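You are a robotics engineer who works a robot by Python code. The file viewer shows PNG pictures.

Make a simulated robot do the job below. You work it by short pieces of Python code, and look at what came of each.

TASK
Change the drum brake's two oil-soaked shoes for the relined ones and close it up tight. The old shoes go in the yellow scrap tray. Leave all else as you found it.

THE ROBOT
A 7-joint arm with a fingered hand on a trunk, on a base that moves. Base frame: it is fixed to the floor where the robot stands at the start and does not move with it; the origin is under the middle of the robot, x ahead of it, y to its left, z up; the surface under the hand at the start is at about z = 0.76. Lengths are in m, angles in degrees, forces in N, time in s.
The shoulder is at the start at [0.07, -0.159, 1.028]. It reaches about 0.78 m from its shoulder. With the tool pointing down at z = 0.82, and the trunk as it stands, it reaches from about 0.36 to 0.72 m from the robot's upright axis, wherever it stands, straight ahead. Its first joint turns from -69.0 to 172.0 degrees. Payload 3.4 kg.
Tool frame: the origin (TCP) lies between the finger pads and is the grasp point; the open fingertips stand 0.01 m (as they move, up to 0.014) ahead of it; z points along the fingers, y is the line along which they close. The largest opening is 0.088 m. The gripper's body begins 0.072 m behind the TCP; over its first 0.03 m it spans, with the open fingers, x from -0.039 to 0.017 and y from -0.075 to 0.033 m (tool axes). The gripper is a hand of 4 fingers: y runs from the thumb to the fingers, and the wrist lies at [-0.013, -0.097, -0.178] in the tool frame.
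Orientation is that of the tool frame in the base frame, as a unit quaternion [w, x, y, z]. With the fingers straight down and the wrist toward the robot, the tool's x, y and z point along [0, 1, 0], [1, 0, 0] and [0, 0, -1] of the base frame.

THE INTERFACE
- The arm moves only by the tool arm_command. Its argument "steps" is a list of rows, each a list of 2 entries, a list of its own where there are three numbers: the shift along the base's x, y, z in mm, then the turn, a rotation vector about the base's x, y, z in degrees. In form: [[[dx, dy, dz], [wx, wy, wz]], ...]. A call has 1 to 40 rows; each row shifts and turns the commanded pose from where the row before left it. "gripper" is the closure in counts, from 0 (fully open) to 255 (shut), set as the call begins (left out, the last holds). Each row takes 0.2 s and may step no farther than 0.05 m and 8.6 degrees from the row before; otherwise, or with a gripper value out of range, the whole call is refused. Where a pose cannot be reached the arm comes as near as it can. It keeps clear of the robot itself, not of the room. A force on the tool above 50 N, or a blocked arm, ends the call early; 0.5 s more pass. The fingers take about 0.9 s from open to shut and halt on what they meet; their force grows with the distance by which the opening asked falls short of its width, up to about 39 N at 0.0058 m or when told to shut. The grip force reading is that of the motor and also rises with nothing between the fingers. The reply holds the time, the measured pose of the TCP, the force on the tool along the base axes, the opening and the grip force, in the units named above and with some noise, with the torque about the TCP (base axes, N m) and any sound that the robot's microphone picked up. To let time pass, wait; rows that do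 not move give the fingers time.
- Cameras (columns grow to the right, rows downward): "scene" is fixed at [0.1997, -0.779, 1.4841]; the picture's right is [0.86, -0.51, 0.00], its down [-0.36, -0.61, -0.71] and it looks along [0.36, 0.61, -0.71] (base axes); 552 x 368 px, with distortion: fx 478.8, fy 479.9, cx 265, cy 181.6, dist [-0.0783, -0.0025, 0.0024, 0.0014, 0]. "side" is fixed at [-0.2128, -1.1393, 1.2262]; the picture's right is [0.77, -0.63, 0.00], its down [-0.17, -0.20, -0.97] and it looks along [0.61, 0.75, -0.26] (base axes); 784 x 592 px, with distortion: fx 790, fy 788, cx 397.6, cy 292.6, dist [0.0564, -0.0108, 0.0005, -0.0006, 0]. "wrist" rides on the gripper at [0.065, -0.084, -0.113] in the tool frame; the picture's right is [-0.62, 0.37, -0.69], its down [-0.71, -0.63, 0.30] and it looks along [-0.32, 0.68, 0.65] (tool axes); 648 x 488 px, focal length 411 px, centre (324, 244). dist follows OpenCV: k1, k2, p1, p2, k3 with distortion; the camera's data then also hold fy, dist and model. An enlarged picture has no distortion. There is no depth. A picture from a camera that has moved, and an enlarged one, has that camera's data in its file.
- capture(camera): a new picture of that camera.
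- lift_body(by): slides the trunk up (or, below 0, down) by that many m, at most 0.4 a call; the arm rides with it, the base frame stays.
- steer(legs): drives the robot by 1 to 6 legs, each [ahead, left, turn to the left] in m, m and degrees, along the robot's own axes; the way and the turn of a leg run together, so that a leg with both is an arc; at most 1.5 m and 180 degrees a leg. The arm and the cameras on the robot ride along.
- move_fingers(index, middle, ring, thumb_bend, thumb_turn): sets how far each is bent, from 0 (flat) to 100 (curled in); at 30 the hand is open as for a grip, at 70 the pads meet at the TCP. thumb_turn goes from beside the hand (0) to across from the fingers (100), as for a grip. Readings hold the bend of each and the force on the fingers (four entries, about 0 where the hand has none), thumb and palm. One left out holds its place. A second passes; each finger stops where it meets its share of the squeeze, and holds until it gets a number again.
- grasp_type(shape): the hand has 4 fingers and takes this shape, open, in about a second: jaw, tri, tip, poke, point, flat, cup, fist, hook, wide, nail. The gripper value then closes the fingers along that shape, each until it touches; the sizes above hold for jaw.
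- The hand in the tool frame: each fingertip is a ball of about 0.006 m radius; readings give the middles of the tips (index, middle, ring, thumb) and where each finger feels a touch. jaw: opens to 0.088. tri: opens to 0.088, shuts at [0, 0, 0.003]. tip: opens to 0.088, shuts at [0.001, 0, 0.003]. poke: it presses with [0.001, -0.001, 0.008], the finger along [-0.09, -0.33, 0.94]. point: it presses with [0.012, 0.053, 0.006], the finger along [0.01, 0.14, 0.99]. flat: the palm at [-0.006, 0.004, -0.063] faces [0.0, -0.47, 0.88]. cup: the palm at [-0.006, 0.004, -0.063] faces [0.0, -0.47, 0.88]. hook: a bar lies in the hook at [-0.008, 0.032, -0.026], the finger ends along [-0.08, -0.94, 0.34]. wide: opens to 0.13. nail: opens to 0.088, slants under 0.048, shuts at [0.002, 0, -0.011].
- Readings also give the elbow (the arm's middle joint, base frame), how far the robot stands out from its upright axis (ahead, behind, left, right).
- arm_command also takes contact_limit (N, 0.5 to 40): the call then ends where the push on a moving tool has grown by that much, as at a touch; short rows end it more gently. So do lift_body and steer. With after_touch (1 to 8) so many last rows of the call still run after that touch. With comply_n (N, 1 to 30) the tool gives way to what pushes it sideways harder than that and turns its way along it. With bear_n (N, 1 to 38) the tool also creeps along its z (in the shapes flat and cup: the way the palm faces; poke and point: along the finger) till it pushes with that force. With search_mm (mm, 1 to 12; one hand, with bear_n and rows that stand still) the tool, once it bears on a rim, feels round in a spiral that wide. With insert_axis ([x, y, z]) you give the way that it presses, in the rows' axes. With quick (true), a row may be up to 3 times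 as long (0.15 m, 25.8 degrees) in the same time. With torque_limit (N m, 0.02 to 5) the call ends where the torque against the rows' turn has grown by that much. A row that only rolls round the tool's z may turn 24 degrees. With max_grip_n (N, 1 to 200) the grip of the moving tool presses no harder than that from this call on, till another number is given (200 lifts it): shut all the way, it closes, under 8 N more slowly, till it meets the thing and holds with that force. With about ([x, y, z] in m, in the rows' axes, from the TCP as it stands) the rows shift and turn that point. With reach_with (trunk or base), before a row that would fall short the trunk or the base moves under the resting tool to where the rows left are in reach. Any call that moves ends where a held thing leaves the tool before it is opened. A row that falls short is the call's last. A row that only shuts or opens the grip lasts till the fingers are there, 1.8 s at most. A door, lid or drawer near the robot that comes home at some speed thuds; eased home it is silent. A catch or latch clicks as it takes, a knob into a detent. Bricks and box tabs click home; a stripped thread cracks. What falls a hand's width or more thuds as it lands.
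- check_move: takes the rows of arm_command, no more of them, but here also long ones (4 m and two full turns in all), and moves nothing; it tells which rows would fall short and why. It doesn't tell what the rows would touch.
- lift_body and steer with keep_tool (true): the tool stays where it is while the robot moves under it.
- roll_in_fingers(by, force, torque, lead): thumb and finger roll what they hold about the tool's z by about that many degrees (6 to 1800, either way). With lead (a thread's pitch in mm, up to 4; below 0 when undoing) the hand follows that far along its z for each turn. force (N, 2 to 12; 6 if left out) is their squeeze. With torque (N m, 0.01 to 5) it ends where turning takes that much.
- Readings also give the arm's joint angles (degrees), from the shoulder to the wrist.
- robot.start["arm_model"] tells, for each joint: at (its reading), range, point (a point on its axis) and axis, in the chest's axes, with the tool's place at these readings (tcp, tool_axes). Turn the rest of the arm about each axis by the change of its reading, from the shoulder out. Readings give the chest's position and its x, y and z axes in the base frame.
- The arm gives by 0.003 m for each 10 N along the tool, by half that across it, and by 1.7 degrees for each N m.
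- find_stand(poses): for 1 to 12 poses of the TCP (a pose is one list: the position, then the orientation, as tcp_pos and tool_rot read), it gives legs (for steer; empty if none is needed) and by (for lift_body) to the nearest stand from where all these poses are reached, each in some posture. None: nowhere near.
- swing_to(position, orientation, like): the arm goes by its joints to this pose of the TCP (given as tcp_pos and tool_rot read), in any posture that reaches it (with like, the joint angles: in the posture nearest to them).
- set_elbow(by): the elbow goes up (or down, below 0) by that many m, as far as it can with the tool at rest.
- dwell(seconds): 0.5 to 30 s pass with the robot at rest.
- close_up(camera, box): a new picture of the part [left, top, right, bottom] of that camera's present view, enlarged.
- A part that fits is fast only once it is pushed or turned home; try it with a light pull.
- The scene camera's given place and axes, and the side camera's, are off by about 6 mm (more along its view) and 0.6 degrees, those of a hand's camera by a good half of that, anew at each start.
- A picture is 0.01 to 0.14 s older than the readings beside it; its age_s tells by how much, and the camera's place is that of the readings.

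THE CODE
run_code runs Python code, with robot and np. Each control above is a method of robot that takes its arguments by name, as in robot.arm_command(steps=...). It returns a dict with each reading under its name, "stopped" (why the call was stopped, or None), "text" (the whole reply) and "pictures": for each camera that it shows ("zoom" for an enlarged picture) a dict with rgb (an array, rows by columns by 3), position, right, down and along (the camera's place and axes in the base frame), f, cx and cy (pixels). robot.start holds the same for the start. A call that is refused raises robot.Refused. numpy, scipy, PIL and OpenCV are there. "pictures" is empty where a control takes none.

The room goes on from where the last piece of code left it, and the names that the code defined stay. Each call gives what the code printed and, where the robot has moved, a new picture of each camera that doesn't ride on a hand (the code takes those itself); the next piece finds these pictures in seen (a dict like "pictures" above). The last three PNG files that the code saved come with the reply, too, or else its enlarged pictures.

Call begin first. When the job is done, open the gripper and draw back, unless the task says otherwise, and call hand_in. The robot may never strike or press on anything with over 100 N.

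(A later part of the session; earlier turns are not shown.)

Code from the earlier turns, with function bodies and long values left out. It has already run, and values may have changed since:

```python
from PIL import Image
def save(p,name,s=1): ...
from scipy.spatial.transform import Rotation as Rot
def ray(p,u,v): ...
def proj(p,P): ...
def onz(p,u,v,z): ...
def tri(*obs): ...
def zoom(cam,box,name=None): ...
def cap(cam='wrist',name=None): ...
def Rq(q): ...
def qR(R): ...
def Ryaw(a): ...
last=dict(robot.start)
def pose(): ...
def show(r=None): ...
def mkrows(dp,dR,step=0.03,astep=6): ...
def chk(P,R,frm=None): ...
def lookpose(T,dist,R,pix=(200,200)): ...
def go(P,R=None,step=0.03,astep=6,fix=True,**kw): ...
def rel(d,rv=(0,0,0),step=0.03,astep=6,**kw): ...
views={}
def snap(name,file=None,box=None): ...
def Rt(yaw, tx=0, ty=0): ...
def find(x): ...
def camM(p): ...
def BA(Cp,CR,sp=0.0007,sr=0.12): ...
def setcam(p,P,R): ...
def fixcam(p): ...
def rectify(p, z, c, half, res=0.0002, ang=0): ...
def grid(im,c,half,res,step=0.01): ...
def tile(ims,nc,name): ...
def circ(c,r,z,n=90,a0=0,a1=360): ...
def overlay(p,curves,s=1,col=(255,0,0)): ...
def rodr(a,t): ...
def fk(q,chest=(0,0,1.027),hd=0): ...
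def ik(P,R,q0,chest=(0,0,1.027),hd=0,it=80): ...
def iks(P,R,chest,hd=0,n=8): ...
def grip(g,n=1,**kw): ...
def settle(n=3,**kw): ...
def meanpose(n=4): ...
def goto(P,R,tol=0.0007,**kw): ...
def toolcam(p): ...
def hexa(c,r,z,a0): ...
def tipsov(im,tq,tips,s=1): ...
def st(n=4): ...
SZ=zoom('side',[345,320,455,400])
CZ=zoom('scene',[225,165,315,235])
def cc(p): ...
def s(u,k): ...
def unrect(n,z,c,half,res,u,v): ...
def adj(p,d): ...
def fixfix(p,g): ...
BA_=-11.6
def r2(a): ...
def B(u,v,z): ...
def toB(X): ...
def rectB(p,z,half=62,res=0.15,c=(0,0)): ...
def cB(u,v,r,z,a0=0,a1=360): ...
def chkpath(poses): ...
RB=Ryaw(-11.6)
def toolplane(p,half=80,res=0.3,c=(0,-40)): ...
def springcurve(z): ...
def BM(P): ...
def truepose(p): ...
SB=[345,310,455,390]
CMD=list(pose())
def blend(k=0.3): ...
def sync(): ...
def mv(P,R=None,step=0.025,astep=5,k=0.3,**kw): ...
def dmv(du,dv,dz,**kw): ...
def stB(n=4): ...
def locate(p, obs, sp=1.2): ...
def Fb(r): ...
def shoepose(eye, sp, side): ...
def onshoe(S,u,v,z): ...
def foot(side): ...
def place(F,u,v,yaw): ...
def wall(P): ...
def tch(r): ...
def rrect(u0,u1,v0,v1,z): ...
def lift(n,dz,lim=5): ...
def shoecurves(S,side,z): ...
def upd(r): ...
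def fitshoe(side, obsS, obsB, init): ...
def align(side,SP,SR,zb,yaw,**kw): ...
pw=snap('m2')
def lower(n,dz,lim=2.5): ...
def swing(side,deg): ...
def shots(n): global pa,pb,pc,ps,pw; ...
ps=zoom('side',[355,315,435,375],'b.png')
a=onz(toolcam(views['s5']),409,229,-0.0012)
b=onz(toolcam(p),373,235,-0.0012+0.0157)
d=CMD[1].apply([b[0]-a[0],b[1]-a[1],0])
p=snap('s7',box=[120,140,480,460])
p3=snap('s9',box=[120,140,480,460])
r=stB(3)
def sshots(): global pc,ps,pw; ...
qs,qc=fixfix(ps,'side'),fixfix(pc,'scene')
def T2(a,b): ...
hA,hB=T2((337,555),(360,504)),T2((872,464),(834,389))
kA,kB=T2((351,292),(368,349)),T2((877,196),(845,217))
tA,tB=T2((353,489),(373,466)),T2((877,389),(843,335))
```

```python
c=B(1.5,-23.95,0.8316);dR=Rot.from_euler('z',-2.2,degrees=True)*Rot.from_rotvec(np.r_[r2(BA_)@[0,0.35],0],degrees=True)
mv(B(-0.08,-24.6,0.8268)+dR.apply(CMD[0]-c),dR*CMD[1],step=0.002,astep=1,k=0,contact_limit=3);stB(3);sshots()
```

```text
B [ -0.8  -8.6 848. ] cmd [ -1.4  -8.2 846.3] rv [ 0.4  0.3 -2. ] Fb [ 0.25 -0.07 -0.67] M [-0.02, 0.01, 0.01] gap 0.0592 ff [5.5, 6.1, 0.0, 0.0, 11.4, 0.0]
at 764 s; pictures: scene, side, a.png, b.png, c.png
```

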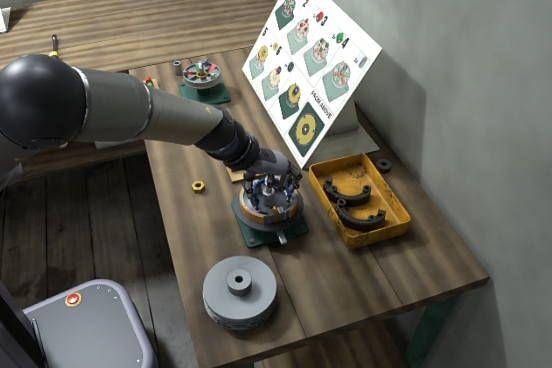

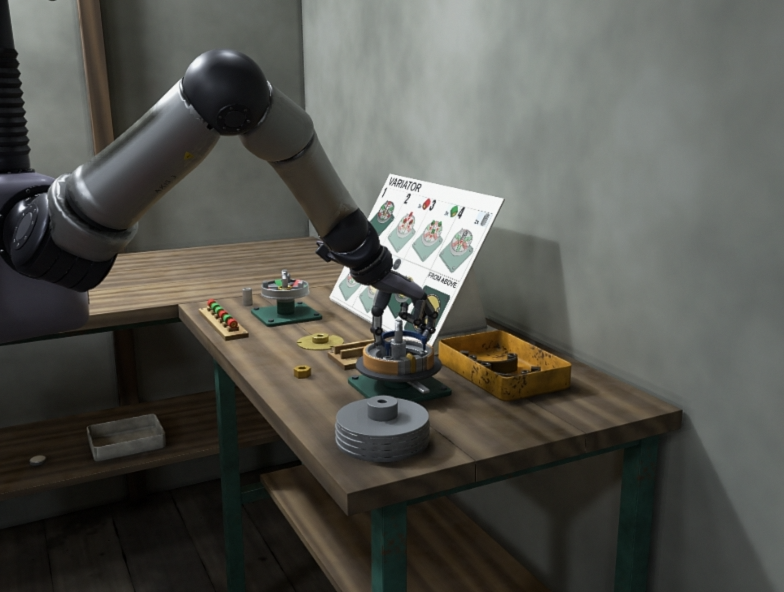

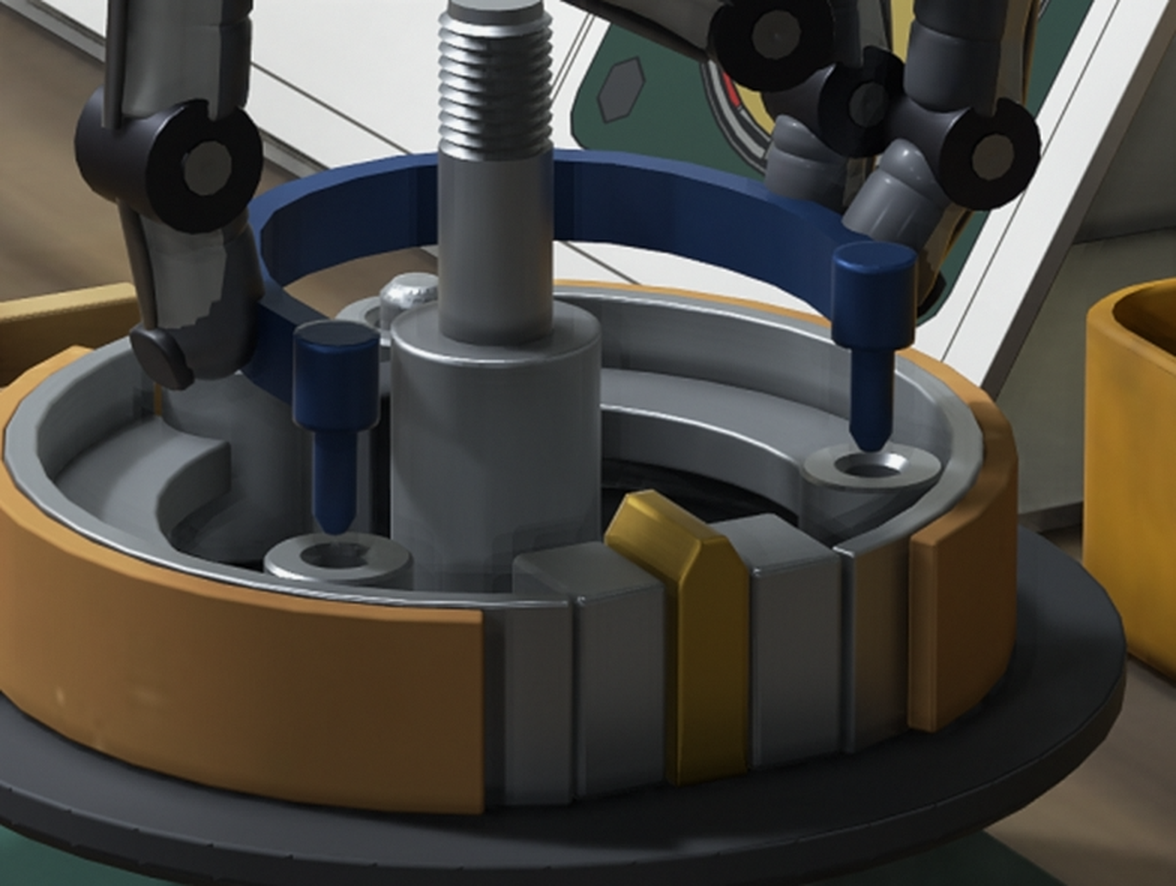

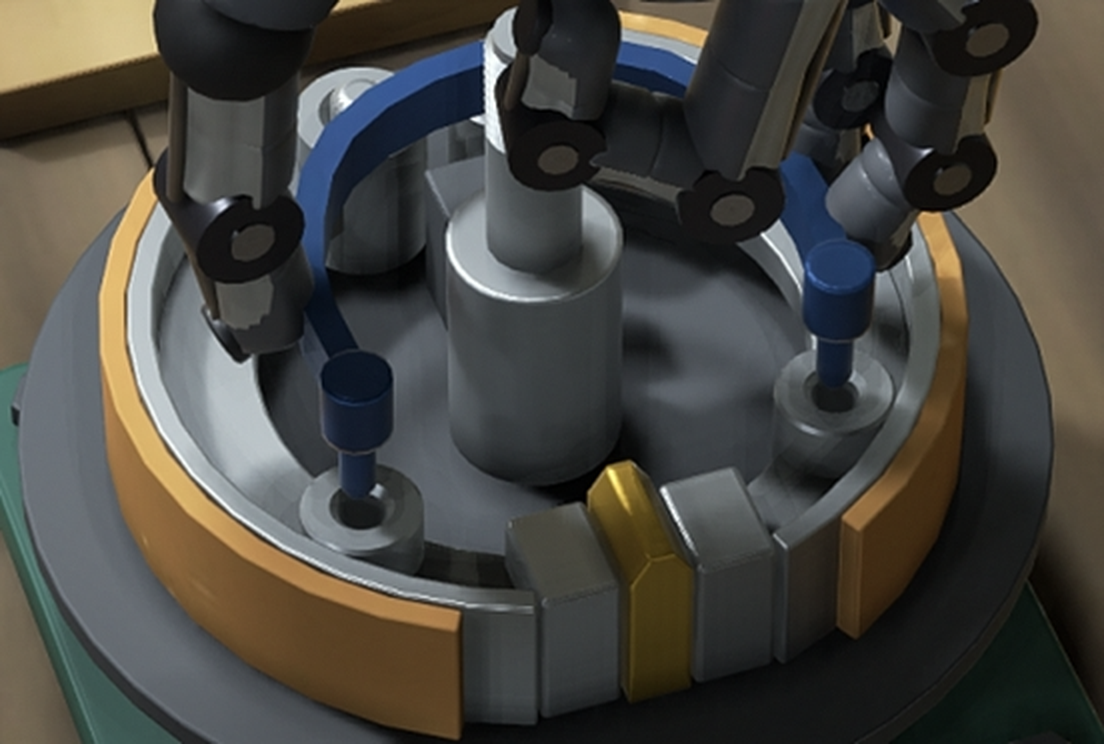

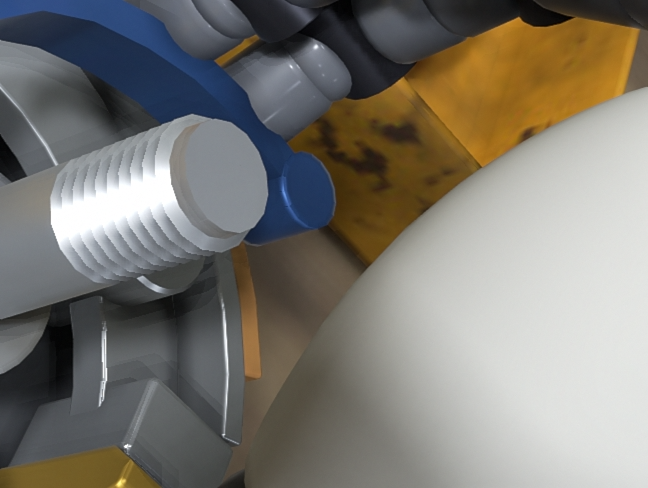

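```python
dmv(0.2,0,0)
ok=lower(3,4);
if ok: ok=lower(4,1.3,lim=1.5)
print(ok);sshots()
```

```text
B [ -1.5  -8.1 843.4] cmd [ -1.2  -8.2 842.3] rv [ 0.4  0.2 -2. ] Fb [ 0.11 -0.02 -0.7 ] M [0.04, 0.01, 0.03] gap 0.0586 ff [5.5, 6.0, 0.0, 0.1, 11.3, 0.0]
    [[5.7, 32.2, 3.9], [-7.2, 35.3, 4.0], None, [0.2, -31.6, 2.4]]
B [ -0.4  -7.2 840.8] cmd [ -1.2  -8.2 838.3] rv [ 0.4  0.2 -2. ] Fb [-0.31  0.45 -0.35] M [-0.01, -0.01, 0.0] gap 0.0586 ff [5.5, 5.8, 0.0, 0.0, 11.1, 0.0]
    [[6.3, 32.4, 4.5], [-7.1, 35.0, 3.9], None, [0.0, -32.0, 2.1]]
B [  0.1  -7.3 836.7] cmd [ -1.2  -8.2 834.3] rv [ 0.3  0.2 -2. ] Fb [-0.13 -0.42 -0.28] M [-0.02, -0.02, 0.0] gap 0.0589 ff [5.5, 6.2, 0.1, 0.0, 11.4, 0.0]
    [[6.0, 32.5, 4.0], [-6.1, 35.1, 4.1], None, [1.0, -32.6, 1.8]]
B [ -0.5  -8.6 834.8] cmd [ -1.2  -8.2 833. ] rv [ 0.2  0.1 -2. ] Fb [-0.22 -0.28 -0.78] M [-0.04, -0.01, 0.0] gap 0.0593 ff [5.4, 6.2, 0.0, 0.0, 11.4, 0.0]
    [[5.8, 32.8, 4.4], [-6.5, 35.9, 3.5], None, [0.3, -31.9, 2.4]]
B [ -1.3  -9.  834.2] cmd [ -1.2  -8.2 831.7] rv [ 0.2  0.1 -2. ] Fb [ 0.03  0.16 -0.15] M [0.0, -0.02, 0.01] gap 0.0597 ff [5.6, 5.9, 0.0, 0.0, 10.8, 0.1]
    [[6.1, 33.5, 3.6], [-6.6, 35.1, 3.8], None, [0.1, -31.7, 1.9]]
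B [  0.6  -8.3 831.8] cmd [ -1.2  -8.2 830.4] rv [ 0.2  0.1 -2. ] Fb [ 0.11 -0.47  1.32] M [-0.02, -0.06, 0.01] gap 0.0593 ff [5.3, 5.8, 0.0, 0.0, 11.1, 0.1]
    [[6.7, 33.4, 3.8], [-7.4, 34.0, 4.4], None, [0.1, -31.7, 2.2]]
B [  0.5  -8.3 831.5] cmd [ -1.2  -8.2 829.1] rv [ 0.3  0.1 -2. ] Fb [0.88 0.21 2.81] M [-0.02, -0.08, -0.02] gap 0.0593 ff [5.5, 6.1, 0.0, 0.0, 10.6, 0.0]
    [[5.3, 32.5, 3.9], [-6.7, 34.8, 4.6], None, [-0.4, -32.0, 2.1]]
False
at 775 s; pictures: scene, side, a.png, b.png, c.png
```

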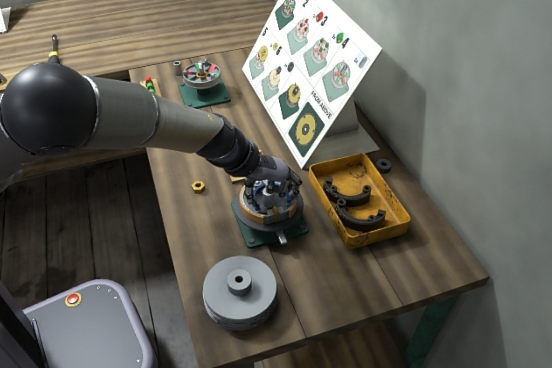

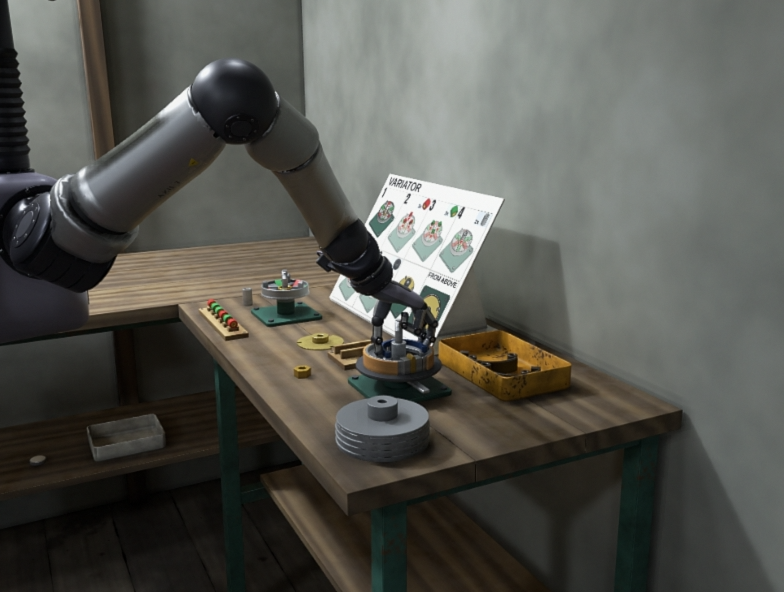

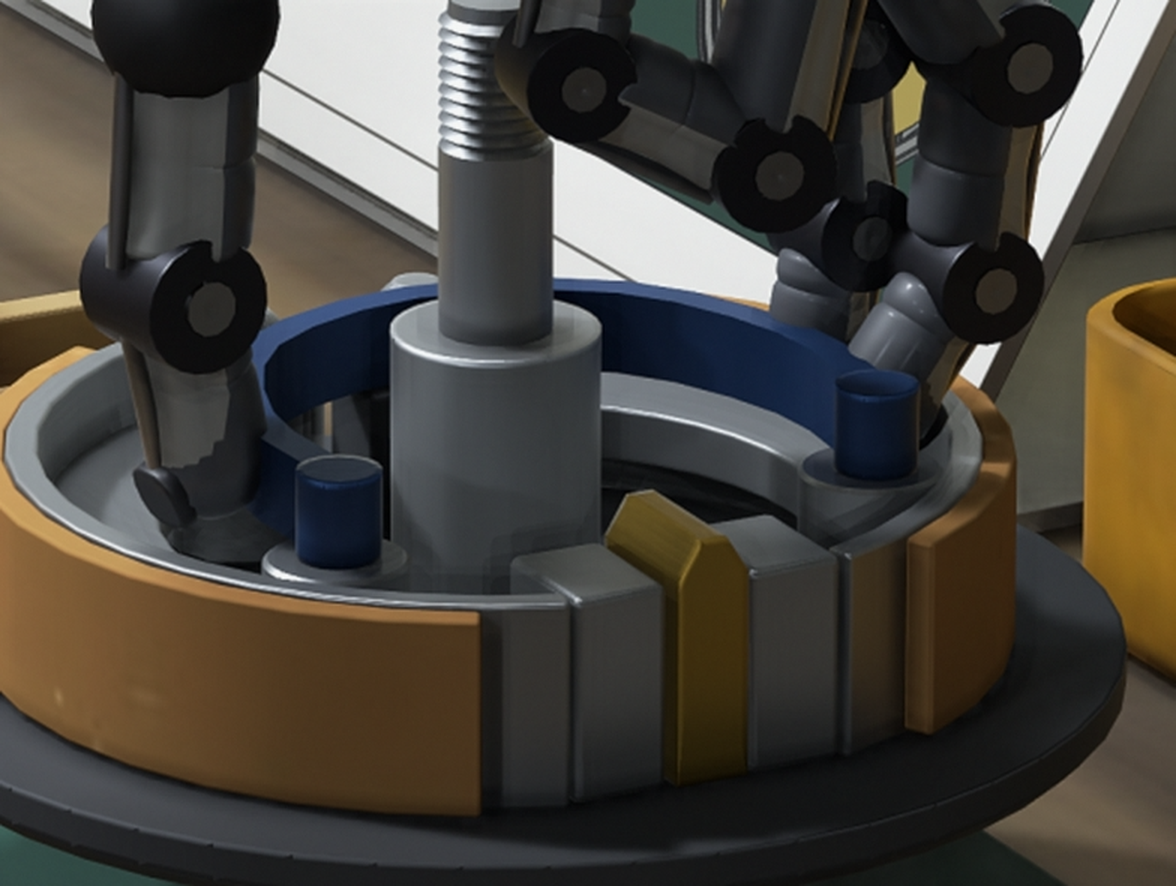

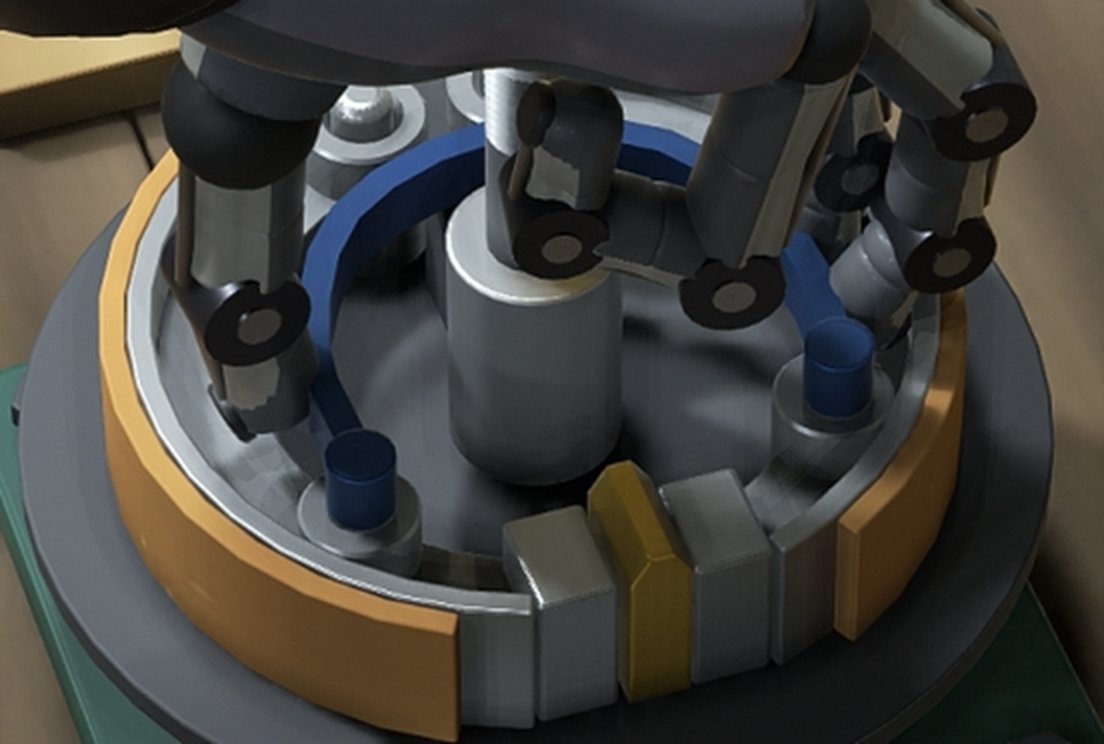

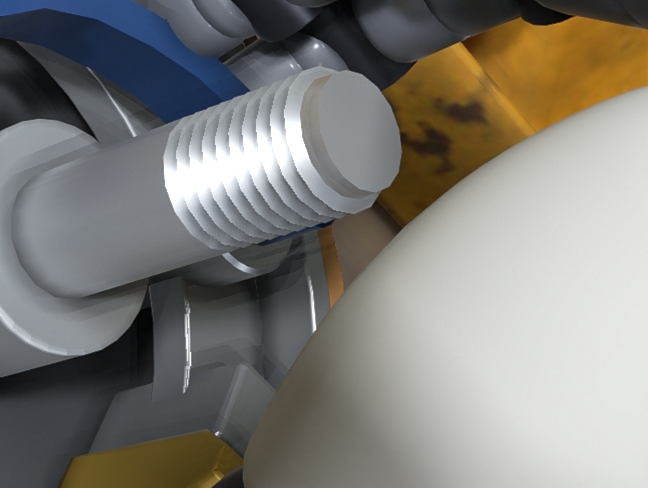

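```python
dmv(0,0,1.5);grip(55,2);r=stB(3);dmv(0,0,12,step=0.002);r=stB(3);dmv(0,0,80,step=0.015)
mv([0.3767,-0.3754,0.92],Ryaw(40));print(last['joint angles'],last['elbow'])
a=zoom('side',[345,320,455,400]);b=zoom('scene',[225,165,315,235])
tile([SZ['rgb'],a['rgb']],2,'a.png');tile([CZ['rgb'],b['rgb']],2,'b.png')
```

```text
B [ -1.2  -8.  833. ] cmd [ -1.2  -8.2 830.6] rv [ 0.2  0.1 -2. ] Fb [-2.34  1.17  1.8 ] M [0.0, -0.08, 0.03] gap 0.0681 ff [0.4, 4.1, 0.0, 0.1, 0.0, 0.0]
B [  0.1  -7.6 843.7] cmd [ -1.2  -8.2 842.6] rv [ 0.2  0.3 -2. ] Fb [ 0.02 -0.13  0.  ] M [0.02, 0.03, 0.0] gap 0.067 ff [0.1, 0.1, 0.1, 0.0, 0.0, 0.1]
[148.4, 108.5, 57.6, 108.6, -76.9, -86.8, -32.2] [0.0475, -0.4336, 0.9668]
at 785 s; pictures: scene, side, a.png, b.png
```

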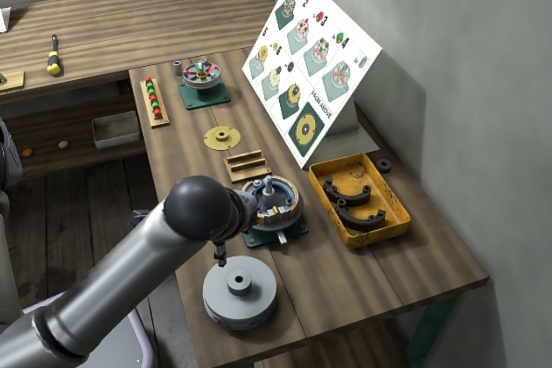

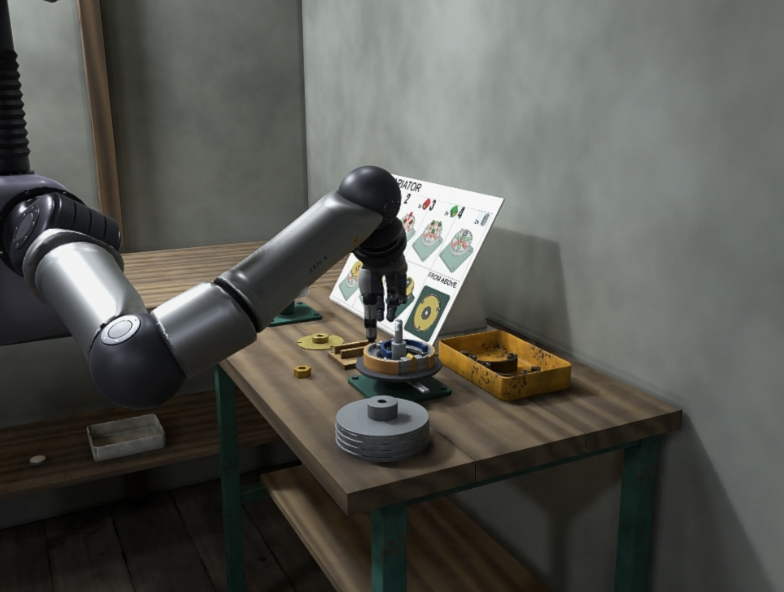

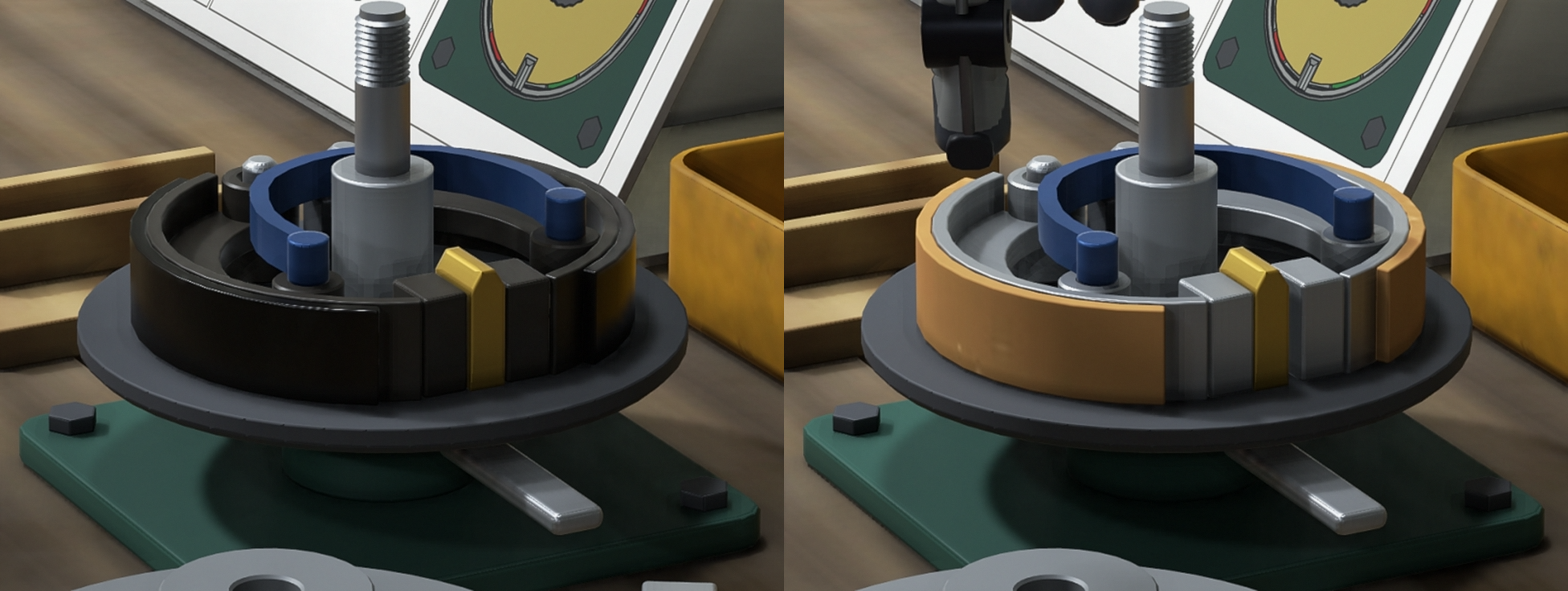

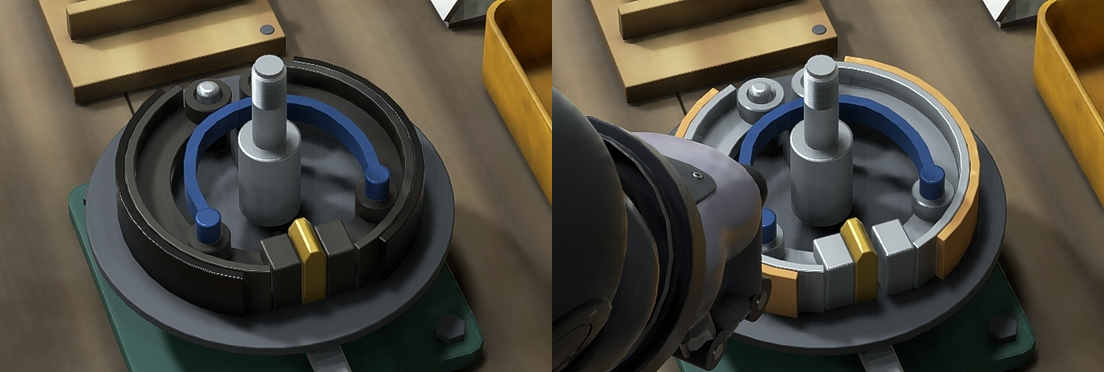

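```python
mv(B(0,-10,0.92),RB);upd(robot.grasp_type(shape='wide'));grip(12,1,max_grip_n=200);r=stB(3);print(r['fingertips'],r['joint angles'])
mv(B(0.5,-10,0.845),RB,step=0.012)
r=mv(B(0.5,-10,0.8155),RB,step=0.002,contact_limit=2.5);r=stB(3)
r=grip(255,2,max_grip_n=4);r=stB(3);print(r['fingertips'],tch(r))
zoom('side',SB,'a.png')
grip(12,2,max_grip_n=200);r=stB(3)
dmv(0,0,30,step=0.003,contact_limit=3);dmv(0,0,85,step=0.02)
a=zoom('side',[345,320,455,400]);tile([SZ['rgb'],a['rgb']],2,'b.png')
```

```text
B [  0.8  -9.7 920. ] cmd [  0.2  -9.9 920. ] rv [ 0.1  0.1 -0. ] Fb [0.02 0.16 0.11] M [0.02, 0.0, -0.02] gap 0.1235 ff [0.1, 0.0, 0.1, 0.0, 0.0, 0.0]
[[0.0058, 0.0668, -0.0086], [-0.0088, 0.0678, -0.0091], [-0.0227, 0.0689, -0.012], [0.0006, -0.0678, -0.0099]] [137.8, 68.6, 47.3, 114.1, -105.4, -64.4, 58.5]
B [ -0.3 -10.5 815.8] cmd [  0.3 -10.2 815.6] rv [ 0.1  0.1 -0.2] Fb [ 0.27 -0.32  0.32] M [-0.02, 0.03, -0.01] gap 0.1235 ff [0.1, 0.0, 0.0, 0.1, 0.1, 0.0]
B [  0.4 -10.1 816.1] cmd [  0.3 -10.2 815.6] rv [ 0.  0. -0.] Fb [ 2.14 -1.23  2.12] M [-0.01, -0.09, -0.01] gap 0.1004 ff [4.1, 2.4, 0.0, 0.0, 4.3, 0.0]
[[0.0054, 0.0591, -0.0031], [-0.009, 0.0546, 0.001], [-0.0228, 0.0504, 0.0001], [-0.0008, -0.0583, -0.0028]] [[4.6, 53.8, -7.1], [-8.6, 51.4, 0.9], None, [0.8, -53.0, -6.3]]
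B [ -0.4  -9.9 815.5] cmd [  0.3 -10.2 815.6] rv [ 0.1  0.1 -0.2] Fb [-0.06  0.17 -0.45] M [0.02, 0.0, 0.01] gap 0.1241 ff [0.0, 0.0, 0.1, 0.0, 0.1, 0.0]
at 809 s; pictures: scene, side, a.png, b.png
```

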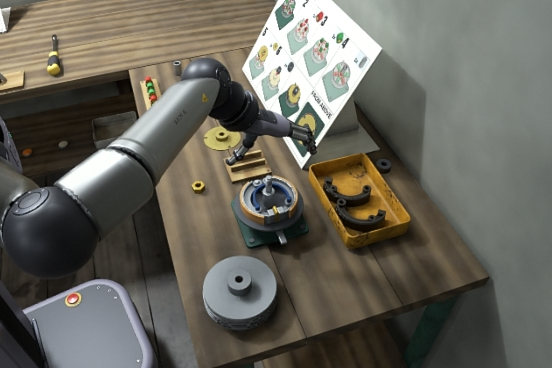

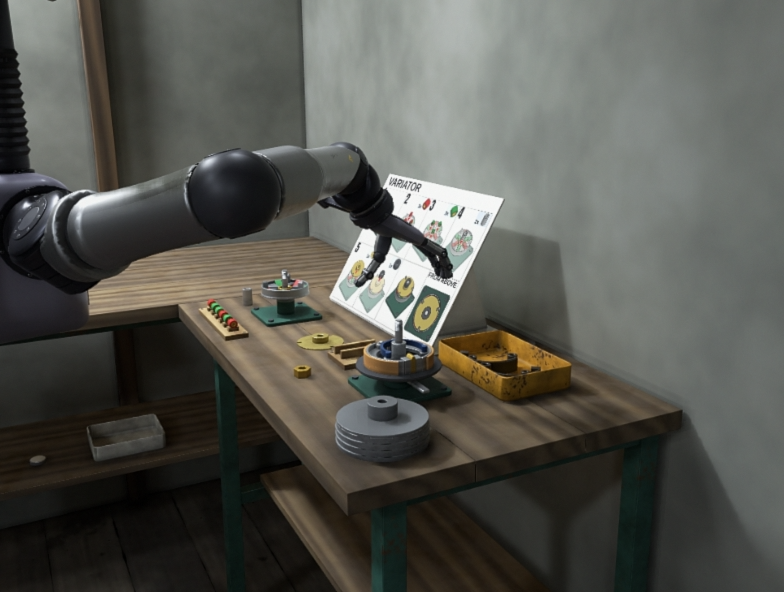

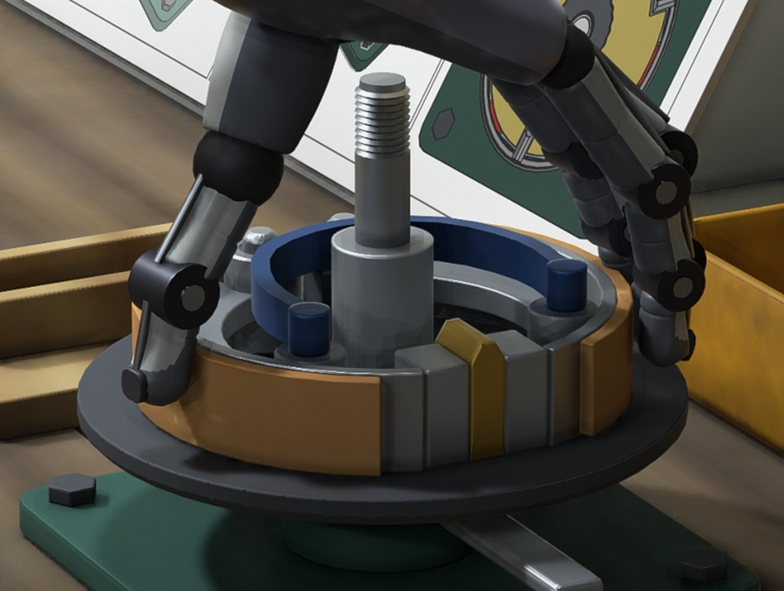

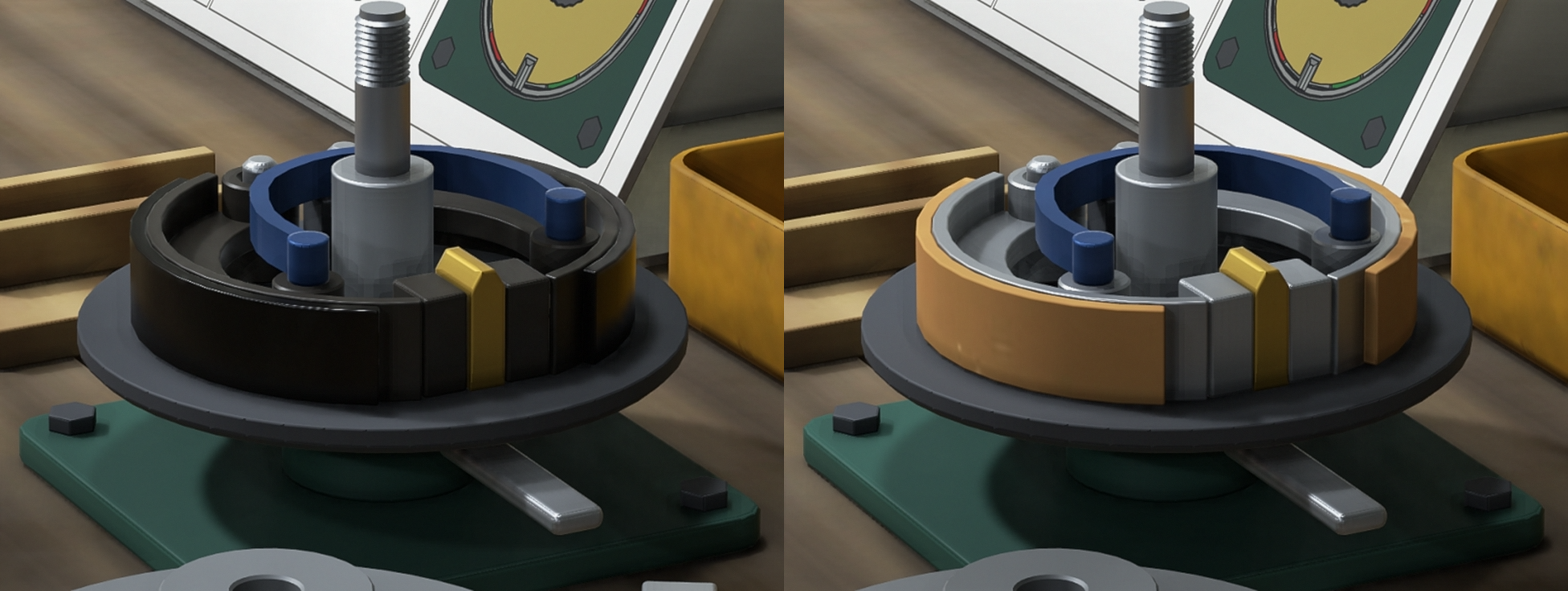

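```python
upd(robot.grasp_type(shape='tri'));grip(60,1,max_grip_n=200)
RD=Ryaw(15)
print(chkpath([([0.3767,-0.3754,0.90],RD),([0.3767,-0.3754,0.809],RD),([0.3767,-0.3754,0.95],RD),(B(0,0,0.95),RD),(B(0,0,0.853),RD)]))
mv([0.3767,-0.3754,0.90],RD);print(last['joint angles'],last['elbow'])
r=upd(robot.set_elbow(by=0.1));print(r['joint angles'],r['elbow'])
mv([0.3767,-0.3754,0.835],RD,step=0.012);r=stB(3);print(r['joint angles'],r['elbow'])
p=snap('d3',box=[150,160,480,460]);DC=np.array([0.3767,-0.3754])
Image.fromarray(overlay(fixcam(p),[circ(DC,0.019,0.8168),circ(DC,0.0605,0.7978)],1.5)).save('a.png')
```

```text
every row is in reach
[146.0, 116.2, 58.6, 120.3, -95.2, -81.8, -6.0] [0.0252, -0.4213, 0.9408]
[98.6, 111.5, 88.8, 120.6, -85.1, -60.5, -6.6] [-0.0054, -0.429, 1.0399]
B [-105.8 -149.3  835.1] cmd [-105.3 -150.2  835. ] rv [ 0.1 -0.2 26.7] Fb [-0.64  0.06 -0.06] M [0.0, -0.02, 0.0] gap 0.0674 ff [0.1, 0.0, 0.1, 0.0, 0.0, 0.0]
[94.7, 111.7, 81.2, 120.6, -89.0, -50.1, -7.7] [-0.005, -0.4253, 1.0315]
at 818 s; pictures: scene, side, a.png
```

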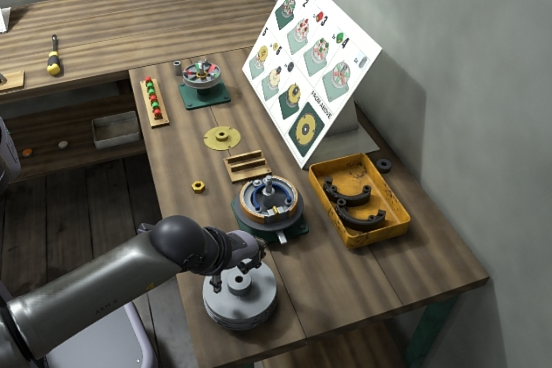

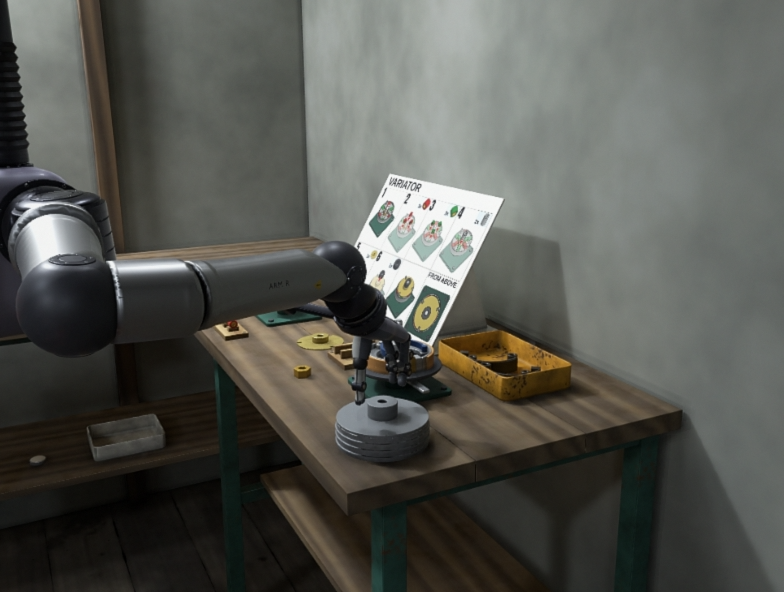

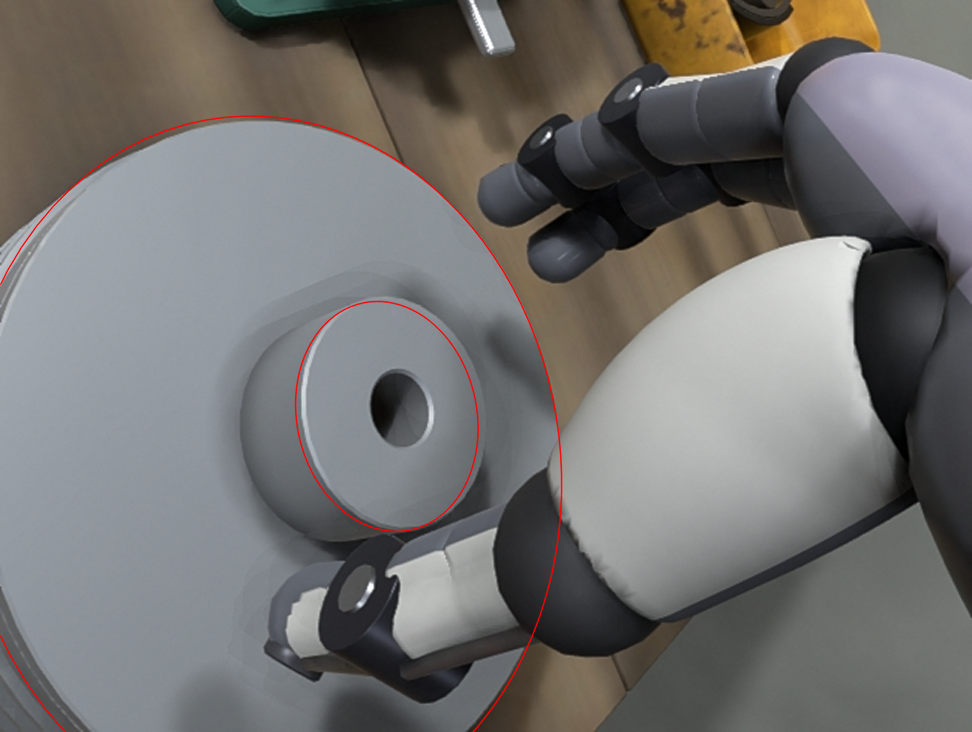

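```python
r=mv([0.377,-0.3755,0.8105],RD,step=0.003,contact_limit=3);stB(3)
grip(255,2,max_grip_n=7);grip(255,2,max_grip_n=25);r=stB(3);print(r['fingertips'],tch(r))
DG0=snap('d4',box=[150,160,480,460])
dmv(0,0,12,step=0.002);r=stB(3);print(tch(r))
DG1=snap('d5',box=[150,160,480,460])
if r['finger forces'][4]>15:
    dmv(0,0,120,step=0.012);mv(B(0,0,0.94),RD,step=0.012);r=stB(3);print(tch(r),r['joint angles'],r['elbow'])
def dshots():
    global ps,pc,pw
    ps=zoom('side',[345,275,455,360]);pc=zoom('scene',[220,130,320,230]);pw=snap('d6',box=[150,160,480,460])
    save(ps,'a.png',1.5);save(pc,'b.png',2);tile([DG0['rgb'],pw['rgb']],2,'c.png')
dshots()
```

```text
B [-104.8 -150.4  810.8] cmd [-104.8 -150.6  810.6] rv [-0.1  0.1 26.6] Fb [0.13 0.15 0.27] M [0.02, -0.03, -0.01] gap 0.0674 ff [0.1, 0.0, 0.1, 0.1, 0.1, 0.0]
B [-105.3 -151.6  810.5] cmd [-104.8 -150.6  810.6] rv [-0.1  0.1 26.6] Fb [-0.66  0.05  0.08] M [-0.02, 0.0, -0.02] gap 0.0282 ff [12.0, 12.0, 0.0, 0.0, 24.9, 0.0]
[[0.0085, 0.022, 0.0029], [-0.0082, 0.0237, 0.003], [-0.0208, -0.0034, -0.0548], [-0.0005, -0.021, 0.0038]] [[7.6, 18.8, 3.5], [-7.5, 21.2, 3.0], None, [0.3, -18.4, 3.1]]
B [-104.9 -152.   821.8] cmd [-104.8 -150.6  822.6] rv [-0.1  0.1 26.6] Fb [-0.07 -0.37 -3.34] M [0.02, -0.01, 0.0] gap 0.0277 ff [12.0, 11.6, 0.0, 0.0, 24.0, 0.0]
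[[7.0, 18.5, 3.1], [-6.6, 21.3, 3.2], None, [-0.3, -18.6, 2.6]]
B [  1.2  -0.9 938.4] cmd [  0.4  -0.2 939.5] rv [-0.1  0.1 26.6] Fb [ 0.02  0.11 -3.48] M [-0.04, -0.02, -0.01] gap 0.0269 ff [13.6, 11.7, 0.1, 0.0, 24.5, 0.0]
[[7.1, 18.7, 2.8], [-6.1, 20.6, 3.2], None, [0.6, -18.0, 2.9]] [97.5, 75.0, 97.0, 108.6, -96.0, -68.1, 20.4] [0.1692, -0.4225, 1.0495]
at 834 s; pictures: scene, side, a.png, b.png, c.png
```

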